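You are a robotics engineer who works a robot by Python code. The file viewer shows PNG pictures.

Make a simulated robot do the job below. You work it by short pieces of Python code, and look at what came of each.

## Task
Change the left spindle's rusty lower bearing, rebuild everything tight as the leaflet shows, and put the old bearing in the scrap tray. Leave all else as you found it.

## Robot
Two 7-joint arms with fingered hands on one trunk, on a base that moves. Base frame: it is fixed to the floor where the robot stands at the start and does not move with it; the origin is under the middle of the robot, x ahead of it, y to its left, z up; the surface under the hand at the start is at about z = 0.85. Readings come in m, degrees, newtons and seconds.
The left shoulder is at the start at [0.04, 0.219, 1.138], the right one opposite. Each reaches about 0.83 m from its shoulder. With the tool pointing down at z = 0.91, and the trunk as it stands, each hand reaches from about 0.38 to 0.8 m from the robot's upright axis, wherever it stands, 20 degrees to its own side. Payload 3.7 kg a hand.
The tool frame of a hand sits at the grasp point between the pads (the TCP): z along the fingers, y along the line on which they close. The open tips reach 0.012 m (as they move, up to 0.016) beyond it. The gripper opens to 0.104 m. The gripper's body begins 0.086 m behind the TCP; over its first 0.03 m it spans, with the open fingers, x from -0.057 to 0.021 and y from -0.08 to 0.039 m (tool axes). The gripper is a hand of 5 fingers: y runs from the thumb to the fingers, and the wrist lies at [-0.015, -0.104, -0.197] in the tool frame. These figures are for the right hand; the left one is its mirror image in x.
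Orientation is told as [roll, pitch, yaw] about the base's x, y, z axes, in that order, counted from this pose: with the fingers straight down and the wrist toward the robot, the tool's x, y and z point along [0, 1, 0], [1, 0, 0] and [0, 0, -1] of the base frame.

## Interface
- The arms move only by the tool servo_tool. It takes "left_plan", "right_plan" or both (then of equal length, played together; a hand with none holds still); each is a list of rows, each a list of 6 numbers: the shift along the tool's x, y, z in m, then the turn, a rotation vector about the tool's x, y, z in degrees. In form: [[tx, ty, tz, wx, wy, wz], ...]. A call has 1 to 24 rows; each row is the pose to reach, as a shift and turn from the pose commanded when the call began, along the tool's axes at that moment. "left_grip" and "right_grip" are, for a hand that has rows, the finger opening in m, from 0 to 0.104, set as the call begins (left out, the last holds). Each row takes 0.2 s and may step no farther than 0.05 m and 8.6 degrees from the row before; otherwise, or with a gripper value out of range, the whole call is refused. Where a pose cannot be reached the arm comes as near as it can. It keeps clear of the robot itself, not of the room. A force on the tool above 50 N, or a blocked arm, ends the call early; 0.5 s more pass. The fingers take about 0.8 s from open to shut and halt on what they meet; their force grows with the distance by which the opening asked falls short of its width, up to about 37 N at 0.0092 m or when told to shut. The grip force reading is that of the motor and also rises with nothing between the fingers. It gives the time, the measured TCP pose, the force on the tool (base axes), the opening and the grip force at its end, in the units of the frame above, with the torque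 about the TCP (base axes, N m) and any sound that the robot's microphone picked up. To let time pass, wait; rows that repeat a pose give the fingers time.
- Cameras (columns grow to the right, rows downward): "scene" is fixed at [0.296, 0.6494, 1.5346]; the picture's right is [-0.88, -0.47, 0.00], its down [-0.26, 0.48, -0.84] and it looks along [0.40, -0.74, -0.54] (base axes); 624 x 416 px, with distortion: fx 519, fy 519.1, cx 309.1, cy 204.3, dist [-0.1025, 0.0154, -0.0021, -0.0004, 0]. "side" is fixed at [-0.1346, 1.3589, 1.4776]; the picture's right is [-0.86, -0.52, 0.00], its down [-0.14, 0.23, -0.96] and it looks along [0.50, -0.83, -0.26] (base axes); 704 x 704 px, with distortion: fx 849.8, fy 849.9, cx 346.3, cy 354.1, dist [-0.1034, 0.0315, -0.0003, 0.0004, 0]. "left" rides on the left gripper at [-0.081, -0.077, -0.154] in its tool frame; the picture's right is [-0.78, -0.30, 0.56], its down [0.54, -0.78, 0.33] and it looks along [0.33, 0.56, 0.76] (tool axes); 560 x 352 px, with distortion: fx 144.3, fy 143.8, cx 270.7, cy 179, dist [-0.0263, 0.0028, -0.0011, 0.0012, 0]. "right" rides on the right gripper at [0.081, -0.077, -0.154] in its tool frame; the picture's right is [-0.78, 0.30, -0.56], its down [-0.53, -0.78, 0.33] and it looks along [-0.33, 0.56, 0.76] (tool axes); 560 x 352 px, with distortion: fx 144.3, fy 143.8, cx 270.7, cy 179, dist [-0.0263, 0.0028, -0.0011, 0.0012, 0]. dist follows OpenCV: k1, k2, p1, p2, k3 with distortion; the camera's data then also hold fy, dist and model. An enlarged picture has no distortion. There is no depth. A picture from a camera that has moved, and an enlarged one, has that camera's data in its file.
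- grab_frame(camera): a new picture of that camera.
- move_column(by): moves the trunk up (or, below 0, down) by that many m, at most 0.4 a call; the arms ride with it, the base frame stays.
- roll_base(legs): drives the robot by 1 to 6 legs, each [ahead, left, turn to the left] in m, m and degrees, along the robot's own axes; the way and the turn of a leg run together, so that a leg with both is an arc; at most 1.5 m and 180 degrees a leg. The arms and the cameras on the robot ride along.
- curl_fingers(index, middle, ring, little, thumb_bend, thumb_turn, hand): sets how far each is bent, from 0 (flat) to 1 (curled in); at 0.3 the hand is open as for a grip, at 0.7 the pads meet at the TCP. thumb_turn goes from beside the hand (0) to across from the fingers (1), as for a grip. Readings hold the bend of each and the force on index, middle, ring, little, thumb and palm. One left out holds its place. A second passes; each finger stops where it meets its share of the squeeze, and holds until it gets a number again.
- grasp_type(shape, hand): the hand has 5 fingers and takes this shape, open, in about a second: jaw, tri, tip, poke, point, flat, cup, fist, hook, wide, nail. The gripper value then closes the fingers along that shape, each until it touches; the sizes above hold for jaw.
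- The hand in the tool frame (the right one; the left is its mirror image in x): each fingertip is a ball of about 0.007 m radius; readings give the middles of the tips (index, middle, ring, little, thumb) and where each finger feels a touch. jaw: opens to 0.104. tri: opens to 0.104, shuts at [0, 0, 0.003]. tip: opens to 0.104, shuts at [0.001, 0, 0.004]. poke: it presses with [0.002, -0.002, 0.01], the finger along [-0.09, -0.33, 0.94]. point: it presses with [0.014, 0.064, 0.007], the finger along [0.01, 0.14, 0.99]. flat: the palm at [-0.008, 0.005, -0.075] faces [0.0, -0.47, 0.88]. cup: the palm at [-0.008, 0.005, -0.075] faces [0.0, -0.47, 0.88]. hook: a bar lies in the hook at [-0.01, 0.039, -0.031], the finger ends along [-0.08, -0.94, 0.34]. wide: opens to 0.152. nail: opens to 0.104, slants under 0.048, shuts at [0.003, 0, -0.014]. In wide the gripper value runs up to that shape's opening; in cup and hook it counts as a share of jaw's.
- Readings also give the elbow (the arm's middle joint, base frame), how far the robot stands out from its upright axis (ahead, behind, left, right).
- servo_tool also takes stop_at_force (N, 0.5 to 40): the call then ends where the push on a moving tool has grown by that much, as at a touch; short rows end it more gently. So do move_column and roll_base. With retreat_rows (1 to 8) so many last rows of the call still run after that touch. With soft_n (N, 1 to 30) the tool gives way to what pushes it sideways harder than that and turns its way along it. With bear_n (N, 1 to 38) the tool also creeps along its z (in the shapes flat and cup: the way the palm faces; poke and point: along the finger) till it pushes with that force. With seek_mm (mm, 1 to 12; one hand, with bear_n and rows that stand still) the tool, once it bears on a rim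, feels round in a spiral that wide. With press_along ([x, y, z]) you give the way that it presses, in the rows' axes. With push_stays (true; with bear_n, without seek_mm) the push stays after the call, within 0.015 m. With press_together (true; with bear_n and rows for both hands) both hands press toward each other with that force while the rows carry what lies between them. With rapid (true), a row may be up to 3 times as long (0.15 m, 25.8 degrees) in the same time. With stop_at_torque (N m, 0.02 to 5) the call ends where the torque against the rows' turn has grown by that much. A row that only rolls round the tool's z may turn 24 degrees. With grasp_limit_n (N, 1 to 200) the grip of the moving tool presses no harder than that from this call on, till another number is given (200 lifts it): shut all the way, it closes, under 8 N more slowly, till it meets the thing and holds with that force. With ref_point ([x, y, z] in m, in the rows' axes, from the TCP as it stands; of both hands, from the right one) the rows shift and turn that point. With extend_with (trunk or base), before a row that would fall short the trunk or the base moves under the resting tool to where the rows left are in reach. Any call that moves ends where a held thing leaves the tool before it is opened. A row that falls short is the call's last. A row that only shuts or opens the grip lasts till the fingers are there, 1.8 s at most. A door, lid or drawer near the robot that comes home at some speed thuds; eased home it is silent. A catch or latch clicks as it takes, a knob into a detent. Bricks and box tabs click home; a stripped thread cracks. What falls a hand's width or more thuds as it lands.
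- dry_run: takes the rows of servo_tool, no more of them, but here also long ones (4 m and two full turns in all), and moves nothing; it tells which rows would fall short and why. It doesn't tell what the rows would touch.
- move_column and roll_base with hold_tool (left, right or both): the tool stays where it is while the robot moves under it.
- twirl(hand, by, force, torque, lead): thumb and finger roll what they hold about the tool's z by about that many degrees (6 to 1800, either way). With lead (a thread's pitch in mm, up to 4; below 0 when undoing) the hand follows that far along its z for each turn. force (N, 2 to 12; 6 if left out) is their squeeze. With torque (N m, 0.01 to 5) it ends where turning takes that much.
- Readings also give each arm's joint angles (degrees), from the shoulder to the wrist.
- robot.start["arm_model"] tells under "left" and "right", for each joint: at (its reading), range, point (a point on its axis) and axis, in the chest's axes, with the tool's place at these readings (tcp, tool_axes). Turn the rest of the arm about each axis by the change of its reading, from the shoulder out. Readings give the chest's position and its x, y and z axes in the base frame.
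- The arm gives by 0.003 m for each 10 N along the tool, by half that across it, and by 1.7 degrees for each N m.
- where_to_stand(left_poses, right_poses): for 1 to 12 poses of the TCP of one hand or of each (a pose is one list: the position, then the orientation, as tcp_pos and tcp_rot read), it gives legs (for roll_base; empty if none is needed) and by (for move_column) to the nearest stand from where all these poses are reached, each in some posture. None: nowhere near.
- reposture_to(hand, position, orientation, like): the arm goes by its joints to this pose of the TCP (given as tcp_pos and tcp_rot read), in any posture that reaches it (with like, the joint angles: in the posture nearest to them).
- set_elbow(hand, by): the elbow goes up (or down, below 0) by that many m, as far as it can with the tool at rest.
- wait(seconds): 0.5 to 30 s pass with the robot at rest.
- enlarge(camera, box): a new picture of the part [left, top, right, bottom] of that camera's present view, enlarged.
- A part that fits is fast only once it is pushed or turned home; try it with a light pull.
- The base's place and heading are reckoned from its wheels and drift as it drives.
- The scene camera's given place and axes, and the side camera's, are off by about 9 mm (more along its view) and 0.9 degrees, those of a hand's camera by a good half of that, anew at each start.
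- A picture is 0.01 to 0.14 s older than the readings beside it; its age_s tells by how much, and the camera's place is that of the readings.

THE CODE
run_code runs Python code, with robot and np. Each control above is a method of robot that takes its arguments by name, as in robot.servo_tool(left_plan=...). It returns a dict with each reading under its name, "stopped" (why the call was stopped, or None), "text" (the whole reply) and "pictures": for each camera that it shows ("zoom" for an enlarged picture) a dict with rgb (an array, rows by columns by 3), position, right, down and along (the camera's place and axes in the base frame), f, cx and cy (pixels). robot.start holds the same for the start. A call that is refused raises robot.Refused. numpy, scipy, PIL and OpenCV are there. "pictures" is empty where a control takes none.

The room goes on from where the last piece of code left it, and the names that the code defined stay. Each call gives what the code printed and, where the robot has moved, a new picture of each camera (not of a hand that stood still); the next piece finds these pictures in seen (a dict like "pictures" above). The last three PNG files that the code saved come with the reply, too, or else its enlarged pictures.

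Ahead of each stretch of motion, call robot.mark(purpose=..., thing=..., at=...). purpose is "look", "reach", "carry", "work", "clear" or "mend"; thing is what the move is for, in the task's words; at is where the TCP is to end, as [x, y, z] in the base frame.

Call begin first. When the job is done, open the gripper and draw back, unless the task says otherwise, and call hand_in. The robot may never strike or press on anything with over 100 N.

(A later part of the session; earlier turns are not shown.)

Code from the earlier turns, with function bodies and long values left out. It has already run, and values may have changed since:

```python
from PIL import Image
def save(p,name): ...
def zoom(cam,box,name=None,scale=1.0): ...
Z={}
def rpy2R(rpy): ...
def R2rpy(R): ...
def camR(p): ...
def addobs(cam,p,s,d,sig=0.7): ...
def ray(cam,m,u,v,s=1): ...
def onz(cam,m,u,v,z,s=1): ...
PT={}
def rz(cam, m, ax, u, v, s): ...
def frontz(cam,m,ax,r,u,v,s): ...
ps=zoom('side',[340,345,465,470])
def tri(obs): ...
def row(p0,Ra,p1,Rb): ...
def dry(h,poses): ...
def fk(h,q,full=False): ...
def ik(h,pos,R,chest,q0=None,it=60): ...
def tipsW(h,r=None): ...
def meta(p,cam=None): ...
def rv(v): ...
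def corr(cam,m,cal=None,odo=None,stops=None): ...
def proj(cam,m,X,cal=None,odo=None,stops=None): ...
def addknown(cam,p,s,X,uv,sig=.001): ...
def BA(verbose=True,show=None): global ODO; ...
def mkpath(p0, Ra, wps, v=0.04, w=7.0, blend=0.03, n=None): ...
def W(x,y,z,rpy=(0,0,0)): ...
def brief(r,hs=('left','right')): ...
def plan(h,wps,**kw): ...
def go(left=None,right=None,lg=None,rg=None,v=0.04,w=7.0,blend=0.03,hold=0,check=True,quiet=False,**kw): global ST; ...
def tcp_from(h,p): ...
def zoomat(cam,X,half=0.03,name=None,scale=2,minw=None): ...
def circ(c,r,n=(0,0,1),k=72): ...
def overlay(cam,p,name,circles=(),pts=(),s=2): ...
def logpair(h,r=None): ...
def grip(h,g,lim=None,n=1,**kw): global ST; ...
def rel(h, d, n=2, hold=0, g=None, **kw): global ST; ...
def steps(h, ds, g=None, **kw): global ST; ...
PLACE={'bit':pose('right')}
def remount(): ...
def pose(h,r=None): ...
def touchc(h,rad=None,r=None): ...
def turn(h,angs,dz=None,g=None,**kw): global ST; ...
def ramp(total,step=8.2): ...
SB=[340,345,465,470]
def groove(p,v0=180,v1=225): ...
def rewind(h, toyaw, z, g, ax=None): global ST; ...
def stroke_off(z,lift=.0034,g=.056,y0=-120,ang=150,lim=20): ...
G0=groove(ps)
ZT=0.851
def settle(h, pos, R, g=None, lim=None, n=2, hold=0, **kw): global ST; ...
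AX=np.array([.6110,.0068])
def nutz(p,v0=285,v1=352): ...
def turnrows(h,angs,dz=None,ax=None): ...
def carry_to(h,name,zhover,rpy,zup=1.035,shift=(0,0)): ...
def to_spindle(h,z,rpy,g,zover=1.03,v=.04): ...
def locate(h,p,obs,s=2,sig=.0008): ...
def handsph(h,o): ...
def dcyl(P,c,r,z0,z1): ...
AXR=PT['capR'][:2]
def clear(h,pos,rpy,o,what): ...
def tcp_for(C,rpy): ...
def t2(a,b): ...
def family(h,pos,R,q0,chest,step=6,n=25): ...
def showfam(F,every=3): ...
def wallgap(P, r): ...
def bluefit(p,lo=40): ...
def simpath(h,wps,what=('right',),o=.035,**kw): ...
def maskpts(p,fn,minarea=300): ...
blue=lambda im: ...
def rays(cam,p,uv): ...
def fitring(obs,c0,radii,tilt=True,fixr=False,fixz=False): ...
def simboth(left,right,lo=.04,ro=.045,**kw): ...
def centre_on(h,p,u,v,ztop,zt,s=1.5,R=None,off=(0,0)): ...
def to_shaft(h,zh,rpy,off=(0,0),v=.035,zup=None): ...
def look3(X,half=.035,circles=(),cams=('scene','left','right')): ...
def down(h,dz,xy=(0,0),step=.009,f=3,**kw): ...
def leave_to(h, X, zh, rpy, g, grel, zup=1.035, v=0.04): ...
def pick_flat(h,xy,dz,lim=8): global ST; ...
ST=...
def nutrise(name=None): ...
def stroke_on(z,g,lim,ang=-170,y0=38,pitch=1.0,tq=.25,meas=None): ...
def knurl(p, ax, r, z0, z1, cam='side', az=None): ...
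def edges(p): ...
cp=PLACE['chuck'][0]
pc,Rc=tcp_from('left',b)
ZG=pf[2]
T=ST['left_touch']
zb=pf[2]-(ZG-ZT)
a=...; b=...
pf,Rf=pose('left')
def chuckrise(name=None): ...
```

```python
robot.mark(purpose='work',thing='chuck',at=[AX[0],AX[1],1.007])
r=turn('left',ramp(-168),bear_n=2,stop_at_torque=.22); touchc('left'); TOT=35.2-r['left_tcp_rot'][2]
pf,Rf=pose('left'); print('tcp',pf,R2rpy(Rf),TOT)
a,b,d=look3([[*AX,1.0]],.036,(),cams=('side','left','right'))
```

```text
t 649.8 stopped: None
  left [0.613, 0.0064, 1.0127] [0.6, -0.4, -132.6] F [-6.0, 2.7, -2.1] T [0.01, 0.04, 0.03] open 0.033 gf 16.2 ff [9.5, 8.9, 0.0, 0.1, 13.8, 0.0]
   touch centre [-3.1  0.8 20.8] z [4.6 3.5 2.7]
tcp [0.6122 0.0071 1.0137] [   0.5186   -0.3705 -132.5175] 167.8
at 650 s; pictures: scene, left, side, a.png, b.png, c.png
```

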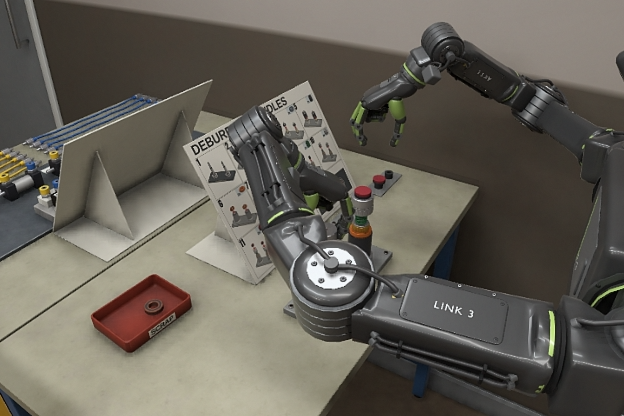

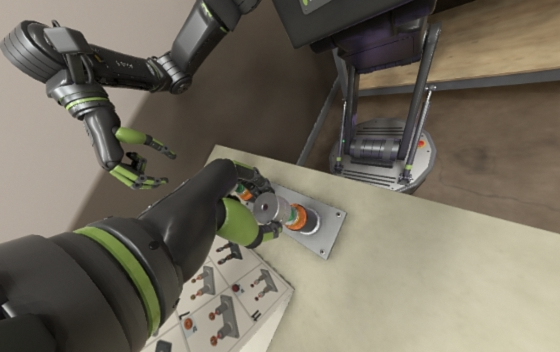

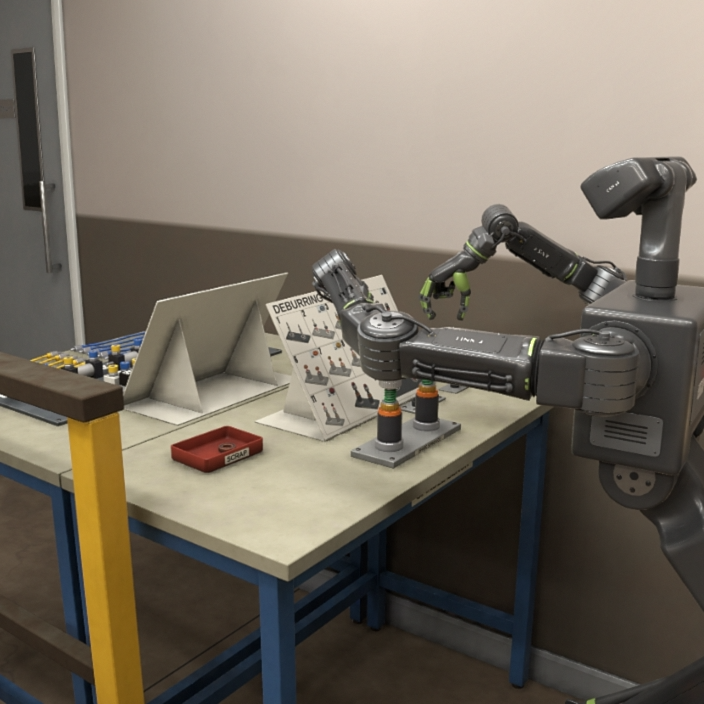

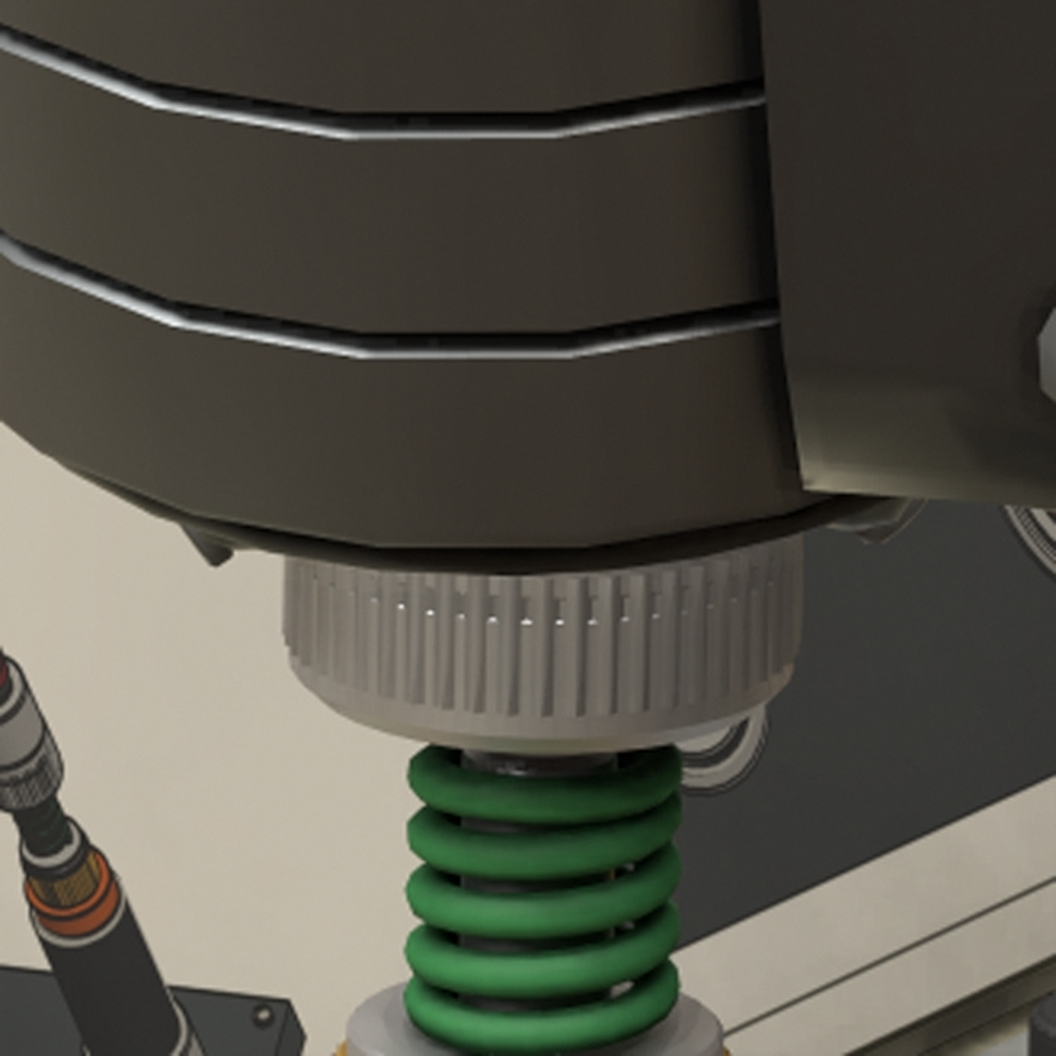

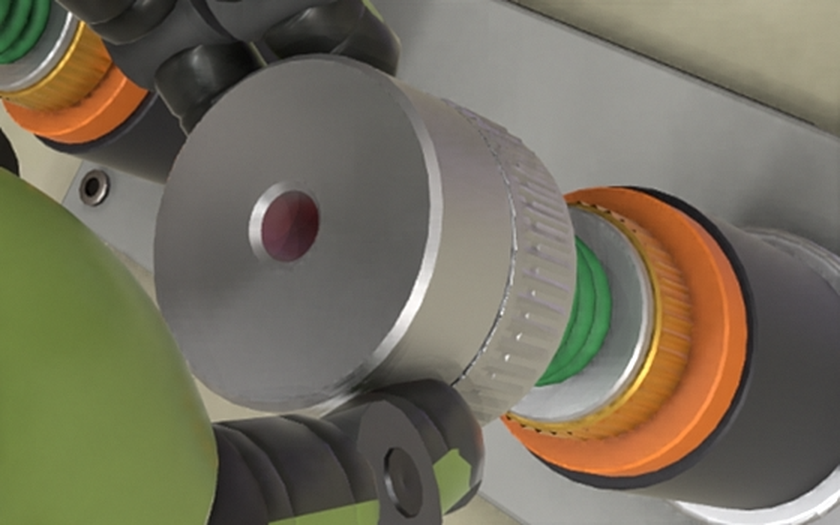

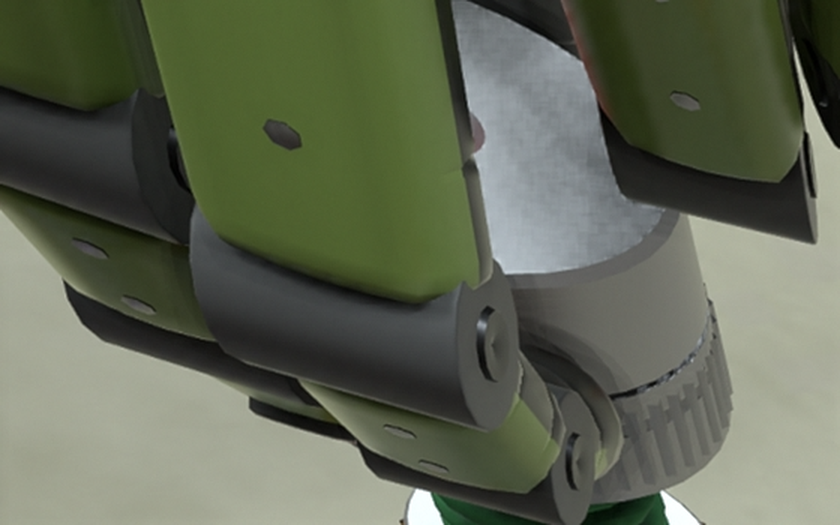

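```python
for k in range(7):
    z=1.007+(4-TOT/360)*1.5e-3
    r=stroke_on(z,.056,12,pitch=1.5,tq=.22,meas=chuckrise); TOT+=38-r['left_tcp_rot'][2]; print('total',TOT,'expected rise',round((4-TOT/360)*1.5,2))
    if r['stopped']: break
```

```text
t 653.8 stopped: None
  left [0.6113, 0.0059, 1.0106] [-0.3, -0.3, 37.7] F [0.4, 0.6, -1.2] T [0.02, -0.04, -0.02] open 0.0577 gf 0.0 ff [0.1, 0.1, 0.0, 0.1, 0.0, 0.0]
   RISE 5.19
t 655.5 stopped: None
  left [0.6116, 0.0059, 1.0105] [-0.3, -0.4, 37.6] F [0.69, 0.42, 0.07] T [-0.01, 0.0, -0.03] open 0.0364 gf 8.7 ff [4.1, 4.3, 0.0, 0.1, 6.4, 0.1]
   tips [-0.0092, 0.0237, 0.0044] [0.0091, 0.0245, 0.0034] [-0.0002, -0.0261, 0.0036]
   touch centre [ 2.4  0.3 21. ] z [5.  4.9 3.9]
t 660.4 stopped: None
  left [0.6106, 0.0071, 1.0104] [-0.8, -0.8, -132.3] F [-3.6, 4.5, 0.9] T [0.07, 0.01, 0.07] open 0.0345 gf 11.7 ff [5.3, 5.1, 0.1, 0.1, 12.3, 0.0]
total 338.1 expected rise 4.59
t 664.5 stopped: None
  left [0.6116, 0.0058, 1.0104] [-0.2, -0.3, 38.2] F [0.0, -0.2, 0.1] T [0.01, 0.0, 0.0] open 0.0564 gf 0.2 ff [0.1, 0.1, 0.0, 0.0, 0.0, 0.0]
   RISE 4.43
t 665.8 stopped: None
  left [0.6115, 0.0054, 1.0102] [0.0, -0.3, 38.1] F [0.1, 0.24, 0.21] T [0.05, 0.01, -0.02] open 0.036 gf 8.5 ff [4.0, 4.5, 0.0, 0.0, 7.5, 0.1]
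   tips [-0.0086, 0.0239, 0.0041] [0.0094, 0.0252, 0.0036] [-0.0005, -0.0273, 0.0028]
   touch centre [ 0.8 -0.1 20.9] z [3.9 5.6 2.9]
t 670.6 stopped: None
  left [0.6093, 0.0069, 1.0098] [0.2, -0.7, -132.1] F [-5.1, 2.9, 0.2] T [0.0, 0.02, 0.05] open 0.034 gf 12.3 ff [6.9, 6.3, 0.0, 0.0, 10.4, 0.0]
total 508.20000000000005 expected rise 3.88
t 674.8 stopped: None
  left [0.6124, 0.0048, 1.0107] [0.4, -0.5, 37.9] F [0.1, -1.0, -0.6] T [0.01, 0.02, 0.02] open 0.0566 gf 0.1 ff [0.0, 0.1, 0.1, 0.0, 0.1, 0.1]
   RISE 3.85
t 676.2 stopped: None
  left [0.6126, 0.0046, 1.0104] [0.4, -0.3, 37.8] F [0.34, 0.08, 0.14] T [0.04, -0.03, -0.03] open 0.0358 gf 9.2 ff [3.2, 5.5, 0.0, 0.1, 7.5, 0.0]
   tips [-0.0082, 0.0226, 0.0043] [0.0089, 0.0235, 0.0043] [0.0005, -0.0276, 0.0031]
   touch centre [ 2.7 -0.6 20.8] z [5.1 4.  3.5]
t 681.0 stopped: None
  left [0.6084, 0.0083, 1.0105] [0.8, -0.8, -132.0] F [-5.6, 0.4, 0.3] T [-0.06, 0.05, 0.04] open 0.0326 gf 11.9 ff [6.8, 7.8, 0.0, 0.0, 10.7, 0.1]
total 678.2 expected rise 3.17
t 685.1 stopped: None
  left [0.6137, 0.0068, 1.0094] [0.3, -0.5, 38.0] F [-0.1, -0.4, 0.0] T [-0.02, 0.04, 0.0] open 0.0565 gf 0.1 ff [0.0, 0.0, 0.1, 0.0, 0.0, 0.0]
   RISE 3.05
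t 686.5 stopped: None
  left [0.6138, 0.0046, 1.009] [0.2, -0.5, 37.9] F [0.1, -0.15, 0.06] T [0.01, 0.0, -0.02] open 0.0363 gf 10.3 ff [4.3, 3.7, 0.0, 0.0, 8.6, 0.1]
   tips [-0.0083, 0.0237, 0.0043] [0.0088, 0.0243, 0.0027] [0.0, -0.0268, 0.0027]
   touch centre [ 1.5 -0.8 20.8] z [3.9 4.  3.6]
t 691.2 stopped: None
  left [0.6087, 0.0082, 1.0088] [0.1, -0.9, -132.0] F [-4.5, 3.4, 0.2] T [0.03, 0.02, 0.07] open 0.0331 gf 12.3 ff [6.6, 5.7, 0.1, 0.0, 11.1, 0.0]
total 848.2 expected rise 2.47
t 695.4 stopped: None
  left [0.614, 0.0063, 1.0083] [0.0, -0.4, 37.6] F [0.3, -0.1, -0.2] T [0.02, 0.02, 0.01] open 0.0564 gf 0.0 ff [0.1, 0.0, 0.1, 0.0, 0.0, 0.0]
   RISE 2.33
t 697.1 stopped: None
  left [0.6137, 0.0058, 1.0082] [0.1, -0.4, 37.6] F [0.06, 0.2, 0.01] T [-0.04, -0.02, 0.01] open 0.0338 gf 11.8 ff [5.7, 5.0, 0.0, 0.1, 11.0, 0.0]
   tips [-0.0095, 0.022, 0.0037] [0.0094, 0.0238, 0.0038] [-0.0004, -0.0268, 0.0033]
   touch centre [ 1.3 -1.3 20.8] z [4.9 3.8 4.5]
t 702.0 stopped: None
  left [0.6092, 0.0052, 1.0087] [0.2, -0.7, -132.3] F [-3.8, 2.9, 0.4] T [0.04, 0.0, 0.03] open 0.0318 gf 12.1 ff [7.2, 5.1, 0.1, 0.1, 11.6, 0.0]
total 1018.5 expected rise 1.76
t 706.2 stopped: None
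  left [0.6108, 0.0067, 1.0088] [0.1, -0.2, 38.4] F [0.1, -0.5, 1.1] T [-0.01, 0.02, 0.0] open 0.0569 gf 0.1 ff [0.1, 0.0, 0.0, 0.1, 0.0, 0.0]
   RISE 1.62
t 707.9 stopped: None
  left [0.6107, 0.0065, 1.0083] [0.1, -0.2, 38.3] F [0.15, -0.07, 0.05] T [0.02, -0.04, 0.05] open 0.0337 gf 11.9 ff [6.1, 5.6, 0.0, 0.0, 11.0, 0.0]
   tips [-0.0089, 0.0221, 0.003] [0.009, 0.0239, 0.0041] [0.0001, -0.0267, 0.0029]
   touch centre [ 2.  -1.1 21.1] z [5.2 3.2 2.9]
t 712.7 stopped: None
  left [0.6105, 0.0064, 1.008] [0.2, -0.5, -132.1] F [-4.8, 1.3, -0.9] T [-0.02, 0.07, 0.07] open 0.0328 gf 12.4 ff [7.4, 6.0, 0.1, 0.1, 11.3, 0.0]
total 1188.6 expected rise 1.05
t 716.9 stopped: None
  left [0.611, 0.0056, 1.0078] [0.1, -0.1, 38.0] F [0.3, -0.3, -0.1] T [0.02, -0.01, 0.02] open 0.057 gf 0.0 ff [0.0, 0.0, 0.0, 0.0, 0.0, 0.1]
   RISE 0.99
t 718.2 stopped: None
  left [0.6103, 0.0054, 1.0077] [0.2, -0.1, 38.0] F [0.3, -0.05, 0.01] T [0.02, -0.05, 0.01] open 0.0357 gf 11.9 ff [4.3, 4.3, 0.1, 0.0, 8.7, 0.0]
   tips [-0.0088, 0.0241, 0.0043] [0.0092, 0.0242, 0.0041] [0.0007, -0.0263, 0.0029]
   touch centre [-0.  -0.1 20.7] z [4.6 3.3 3.1]
t 723.0 stopped: None
  left [0.612, 0.0066, 1.0077] [0.4, -0.1, -132.1] F [-3.7, 2.1, 0.4] T [0.05, 0.03, 0.07] open 0.034 gf 12.1 ff [7.0, 5.2, 0.0, 0.0, 10.5, 0.1]
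total 1358.6999999999998 expected rise 0.34
at 723 s; pictures: scene, left, side, 1396_zoom.png, 1403_zoom.png, 1410_zoom.png
```

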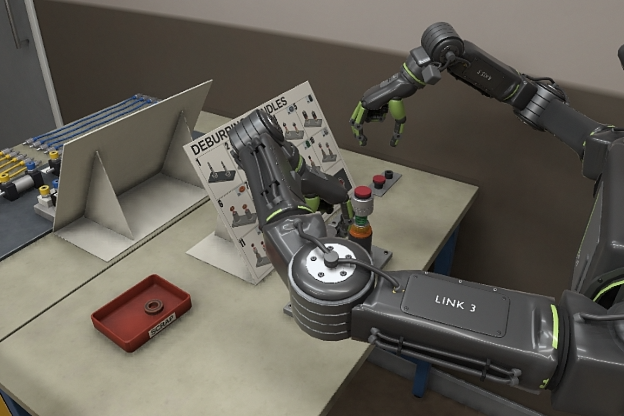

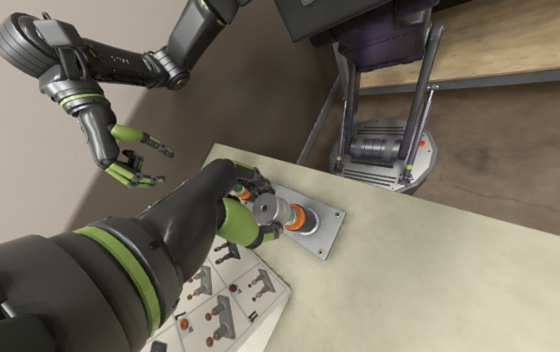

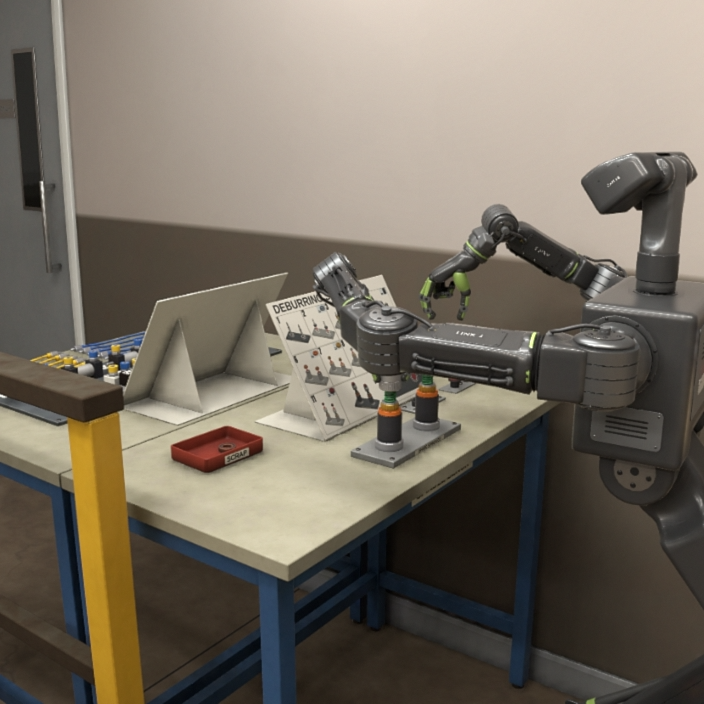

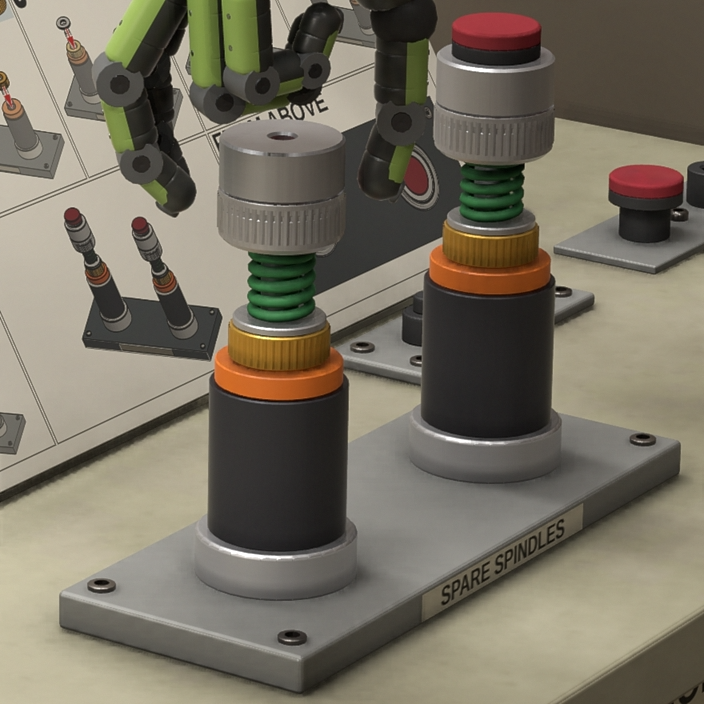

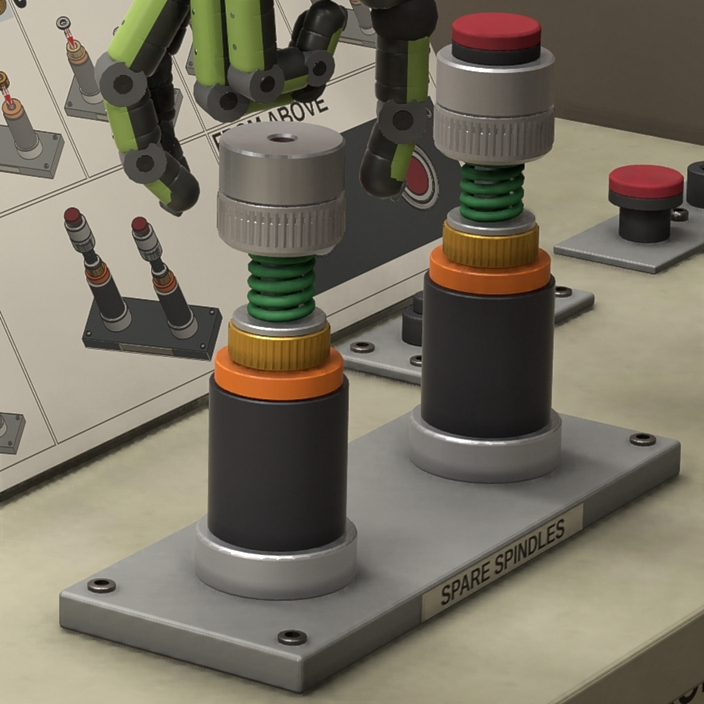

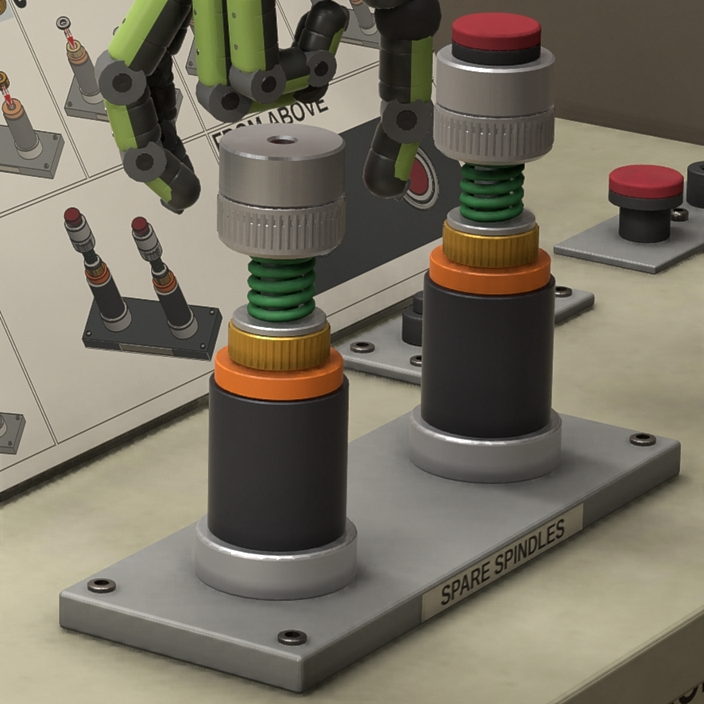

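```python
bias=rpy2R([0,0,38])[:2,0]*.0015
rewind('left',38,1.007,.056,ax=AX+bias-[.0008,0]); print('rise',chuckrise())
b=zoomat('left',[[*AX,1.012]],.036,None); pc,Rc=tcp_from('left',b); pf,Rf=pose('left'); print('off (tool)',np.round(Rf.T@(np.array([*AX,pf[2]])-pf)*1000,1))
grip('left',0.0,22,n=2); s=touchc('left')
an=list(-np.cumsum([4,8,8,8,8,8,7,6,5,4]+[3]*14))
r=turn('left',an,[x/360*1.5e-3 for x in an],stop_at_torque=.27); print('turned',38-r['left_tcp_rot'][2]); touchc('left')
c0=zoom('side',SB,'a.png',1.5); d0=zoomat('right',[[*AX,1.0]],.036,'c.png',1.5)
```

```text
t 727.3 stopped: None
  left [0.6107, 0.0069, 1.0069] [0.5, 0.0, 38.3] F [0.1, 0.2, 0.0] T [0.05, 0.02, -0.03] open 0.0568 gf 0.0 ff [0.1, 0.0, 0.0, 0.0, 0.1, 0.0]
rise 0.18
off (tool) [-0.9 -0.4 -0. ]
t 729.2 stopped: None
  left [0.6106, 0.007, 1.0065] [0.5, 0.0, 38.2] F [0.16, 0.45, 0.03] T [0.03, 0.01, 0.01] open 0.0312 gf 22.3 ff [12.0, 11.5, 0.1, 0.1, 21.2, 0.1]
   tips [-0.0099, 0.0229, 0.0037] [0.0094, 0.023, 0.0036] [0.0002, -0.0262, 0.0036]
   touch centre [-1.2 -0.4 21.2] z [4.4 3.9 3.1]
t 734.3 stopped: None
  left [0.612, 0.007, 1.0067] [0.8, -0.3, -69.7] F [3.5, -2.1, 0.5] T [-0.01, 0.01, 0.11] open 0.031 gf 22.0 ff [12.6, 12.3, 0.0, 0.1, 21.6, 0.0]
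turned 107.7
   touch centre [-0.6 -0.5 21. ] z [5.4 3.6 3.5]
at 734 s; pictures: scene, left, side, a.png, c.png
```

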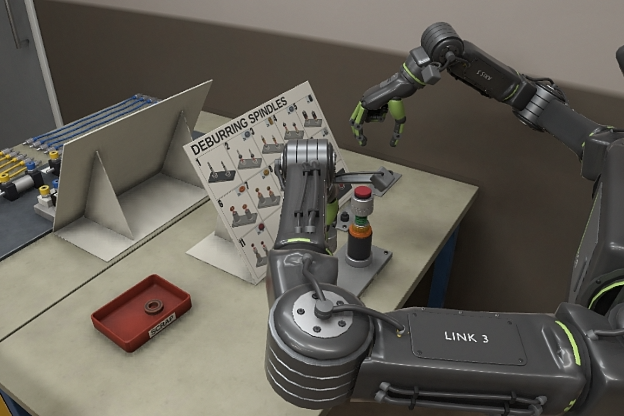

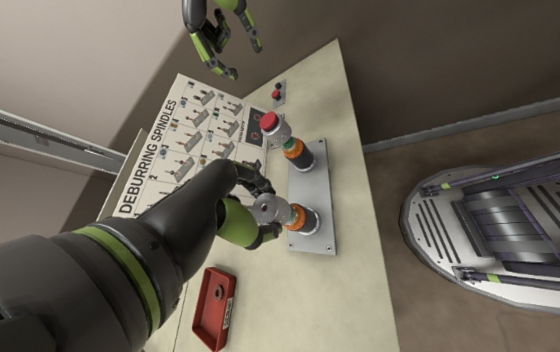

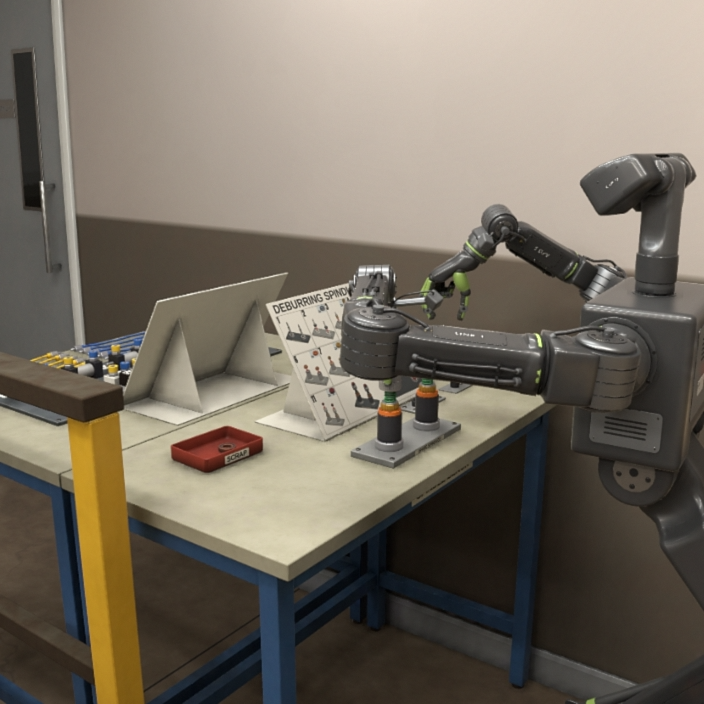

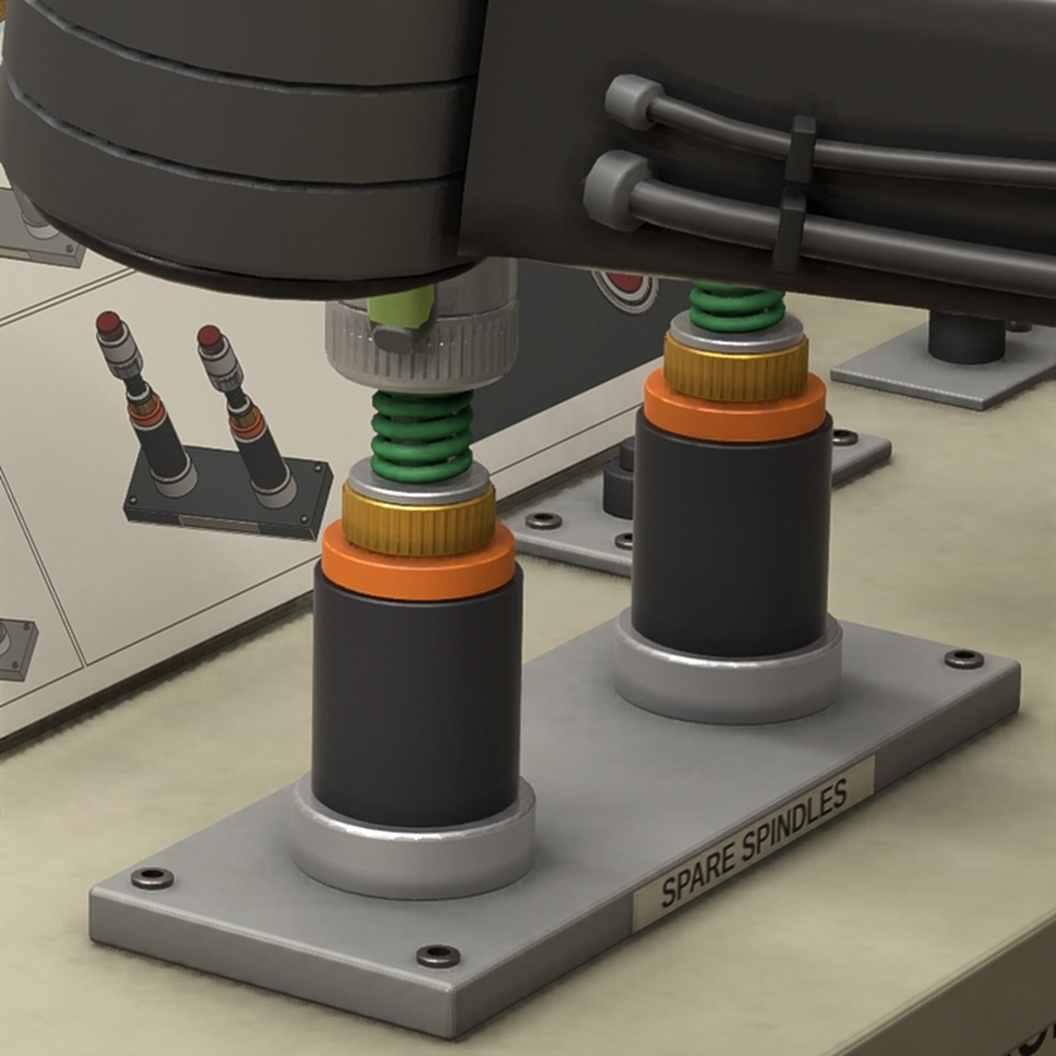

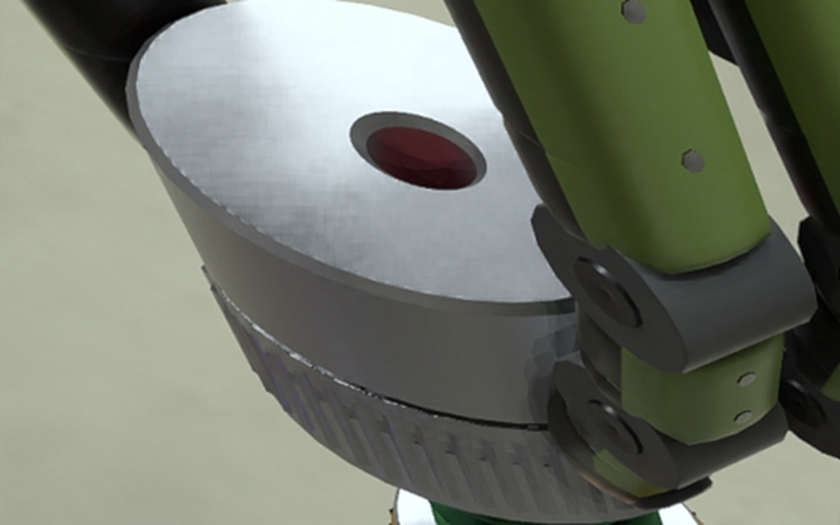

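```python
r=turn('left',list(-np.cumsum([1.5]*16)),None,stop_at_torque=.2); touchc('left')
c1=zoom('side',SB,None)
U=[knurl(p,AX,.0215,.981,1.003) for p in(ps,c0,c1)]
im=np.vstack(U); Image.fromarray(im).resize((im.shape[1]*2,int(im.shape[0]*1.5)),Image.LANCZOS).save('a.png')
```

```text
t 737.8 stopped: None
  left [0.6124, 0.0061, 1.0067] [0.6, -0.4, -93.6] F [2.5, -2.2, 0.1] T [-0.02, 0.01, 0.21] open 0.0308 gf 22.0 ff [11.9, 12.6, 0.0, 0.0, 21.8, 0.0]
   touch centre [-0.7  0.1 20.5] z [5.3 3.5 2.2]
at 738 s; pictures: scene, left, side, a.png
```

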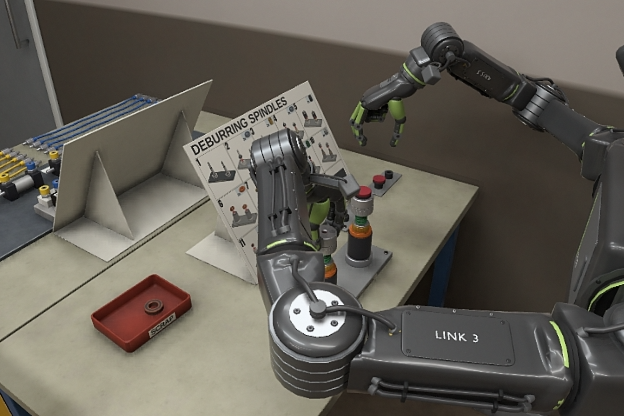

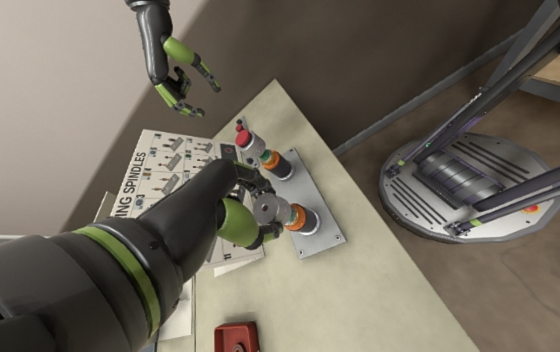

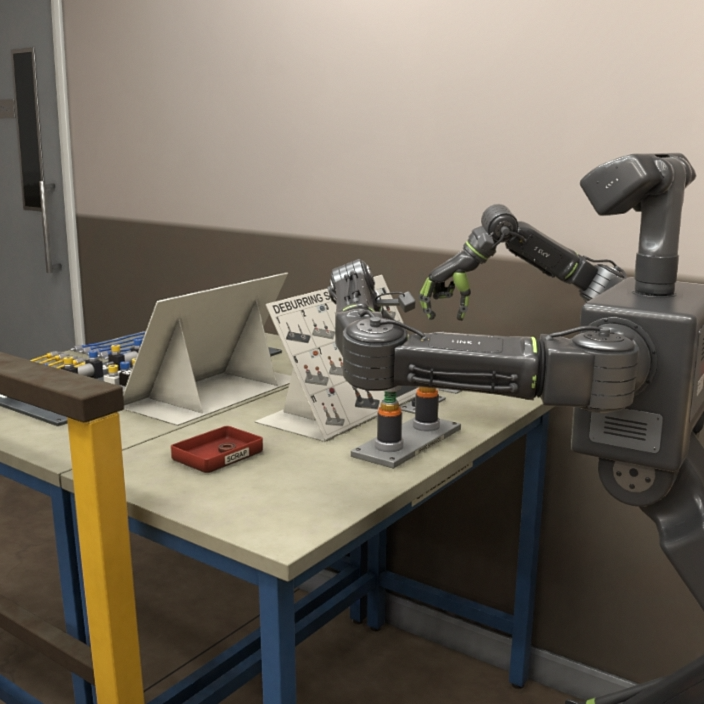

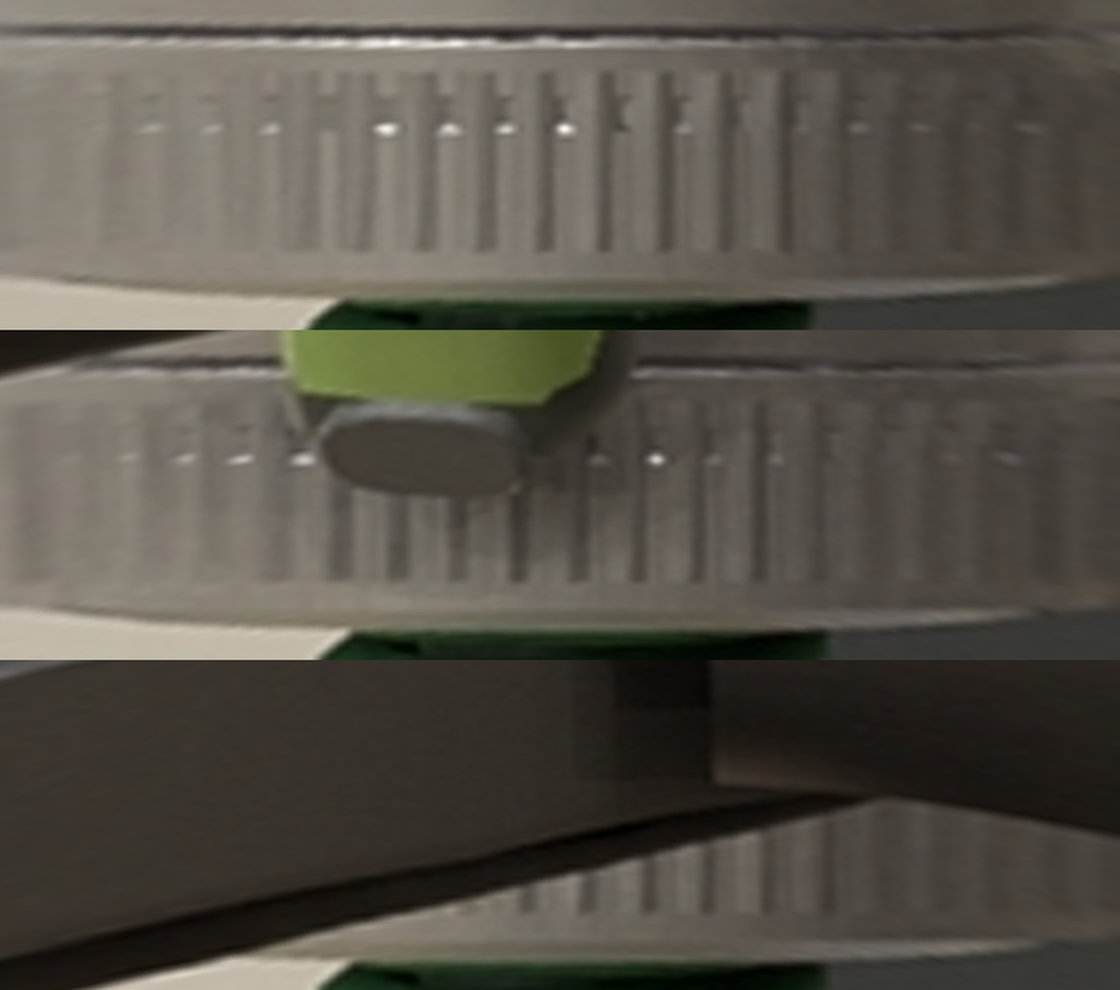

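```python
print([k for k in ST if k not in robot.start], ST['text'][-200:]); print(list(Z.keys()))
bp=PLACE['bit'][0]; print(bp,R2rpy(PLACE['bit'][1]))
pl,Rl=pose('left')
lw=[(np.array([pl[0],pl[1],1.065]),Rl),W(.645,.16,1.05,(0,0,-50)),W(.68,.31,.98,(0,0,-22))]
rw=[W(.675,-.33,1.03,(0,0,-12)),W(bp[0],bp[1]+.01,.95,(0,0,-32)),W(bp[0],bp[1],.91,(0,0,-32)),W(bp[0],bp[1],.886,(0,0,-32))]
simboth(lw,rw,lo=.056,v=.04,blend=.03)
```

```text
['left_touch', "left joints allow a turn about the tool's z of", 'stops so far'] 92, 0.0022, 0.4]
stands out: [0.571, 0.356, 0.409, 0.557]
chest position: [0.1215, -0.0005, 1.1407]
chest axes: [[1.0, 0.0021, -0.0031], [-0.0021, 1.0, 0.0013], [0.0031, -0.0013, 1.0]]
stops so far: 1
['L1', 'R1', 'S1', 'sideL', 'sideR', 'sceneL', 'L2', 'R2', 'L3', 'Lt', 'Rt', 'R3', 'R4', 'L4', 'r', 'l', 'r0', 's', 'r2', 'r3', 'l0', 'rs', 'sc', 'sd', 'washer_ref', 'washer_ref2']
[ 0.679  -0.44    0.8814] [  0.   -0.1 -29.8]
[0.612 0.006 1.025] [ 0.626 -0.262  1.071] gap 0.199 R elbow [ 0.341 -0.478  1.126] m 43 20 {'right': (107, 0), 'shaft': (260, 0)}
[0.614 0.016 1.06 ] [ 0.635 -0.275  1.064] gap 0.187 R elbow [ 0.34  -0.479  1.124] m 39 23 {'right': (119, 4), 'shaft': (274, 0)}
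[0.617 0.03  1.063] [ 0.645 -0.288  1.056] gap 0.194 R elbow [ 0.34  -0.479  1.122] m 42 26 {'right': (128, 4), 'shaft': (286, 25)}
[0.622 0.053 1.06 ] [ 0.654 -0.3    1.048] gap 0.215 R elbow [ 0.34  -0.479  1.12 ] m 44 28 {'right': (138, 4), 'shaft': (281, 25)}
[0.627 0.077 1.058] [ 0.663 -0.313  1.04 ] gap 0.238 R elbow [ 0.341 -0.478  1.118] m 46 28 {'right': (147, 5), 'shaft': (277, 25)}
[0.632 0.1   1.056] [ 0.67  -0.327  1.031] gap 0.264 R elbow [ 0.342 -0.477  1.115] m 47 28 {'right': (154, 25), 'shaft': (275, 25)}
[0.637 0.124 1.054] [ 0.675 -0.346  1.017] gap 0.297 R elbow [ 0.338 -0.48   1.111] m 49 29 {'right': (147, 25), 'shaft': (276, 25)}
[0.642 0.147 1.051] [ 0.677 -0.369  0.999] gap 0.335 R elbow [ 0.329 -0.484  1.107] m 50 30 {'right': (142, 25), 'shaft': (280, 25)}
[0.649 0.175 1.042] [ 0.677 -0.392  0.981] gap 0.383 R elbow [ 0.322 -0.488  1.102] m 49 32 {'right': (142, 25), 'shaft': (288, 25)}
[0.656 0.209 1.027] [ 0.678 -0.414  0.962] gap 0.438 R elbow [ 0.316 -0.491  1.098] m 49 34 {'right': (146, 25), 'shaft': (298, 25)}
[0.664 0.243 1.011] [ 0.679 -0.431  0.943] gap 0.486 R elbow [ 0.312 -0.493  1.093] m 49 34 {'right': (150, 25), 'shaft': (304, 25)}
[0.672 0.276 0.996] [ 0.679 -0.439  0.915] gap 0.514 R elbow [ 0.307 -0.494  1.085] m 51 33 {'right': (146, 25), 'shaft': (303, 25)}
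[0.677 0.299 0.985] [ 0.679 -0.44   0.896] gap 0.529 R elbow [ 0.306 -0.494  1.08 ] m 52 31 {'right': (143, 25), 'shaft': (300, 25)}
[0.68 0.31 0.98] [ 0.679 -0.44   0.886] gap 0.535 R elbow [ 0.305 -0.493  1.077] m 53 31 {'right': (141, 25), 'shaft': (298, 25)}
at 738 s; pictures: none, as the robot has not moved
```

```python
robot.mark(purpose='clear',thing='chuck',at=[.68,.31,.98])
grip('left',.058,n=1)
pl,Rl=pose('left'); lw[0]=(np.array([pl[0],pl[1],1.065]),Rl)
robot.mark(purpose='reach',thing='bit',at=[float(x) for x in bp])
go(left=lw,right=rw,rg=.048,v=.038,blend=.03); print(ST['right_elbow'],ST['stands out'])
pf,Rf=pose('right'); print(pf,R2rpy(Rf))
BT=np.array([*PT['s1'][:2],.8822])
b=zoomat('right',[BT],.03,None); pc,Rc=tcp_from('right',b); overlay('right',b,'b.png',circles=[([pc[0],pc[1],.8822+pc[2]-pf[2]],.0152)],s=1.5)
a=zoomat('scene',[BT],.04,None); overlay('scene',a,'a.png',circles=[([pf[0],pf[1],.8822],.0152)],s=1.5)
d=zoomat('scene',[[*AX,.95],[*AX,1.02],[*AXR,1.03],[*AXR,.95]],.03,'c.png',1.5)
```

```text
t 739.3 stopped: None
  left [0.612, 0.006, 1.0073] [0.5, -0.2, -94.0] F [1.14, -0.65, 0.32] T [-0.02, -0.03, 0.01] open 0.0579 gf 0.1 ff [0.0, 0.0, 0.0, 0.0, 0.0, 0.1]
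   tips [-0.0089, 0.0361, 0.004] [0.0091, 0.0368, 0.004] [0.0002, -0.0376, 0.0035]
t 743.3 stopped: None
  left [0.6807, 0.3095, 0.979] [-0.1, -0.1, -22.1] F [-0.2, -0.2, -0.5] T [-0.01, 0.01, -0.01] open 0.0579 gf 0.1 ff [0.0, 0.1, 0.0, 0.1, 0.0, 0.0]
  right [0.6799, -0.4414, 0.8873] [-0.2, 0.2, -31.7] F [-0.5, -0.2, 0.5] T [0.0, 0.05, -0.02] open 0.0467 gf 0.0 ff [0.0, 0.0, 0.0, 0.0, 0.1, 0.0]
[0.3019, -0.4945, 1.0777] [0.634, 0.358, 0.554, 0.565]
[ 0.6794 -0.4417  0.8871] [ -0.2344   0.1833 -31.7395]
at 743 s; pictures: scene, right, left, side, b.png, a.png, c.png
```

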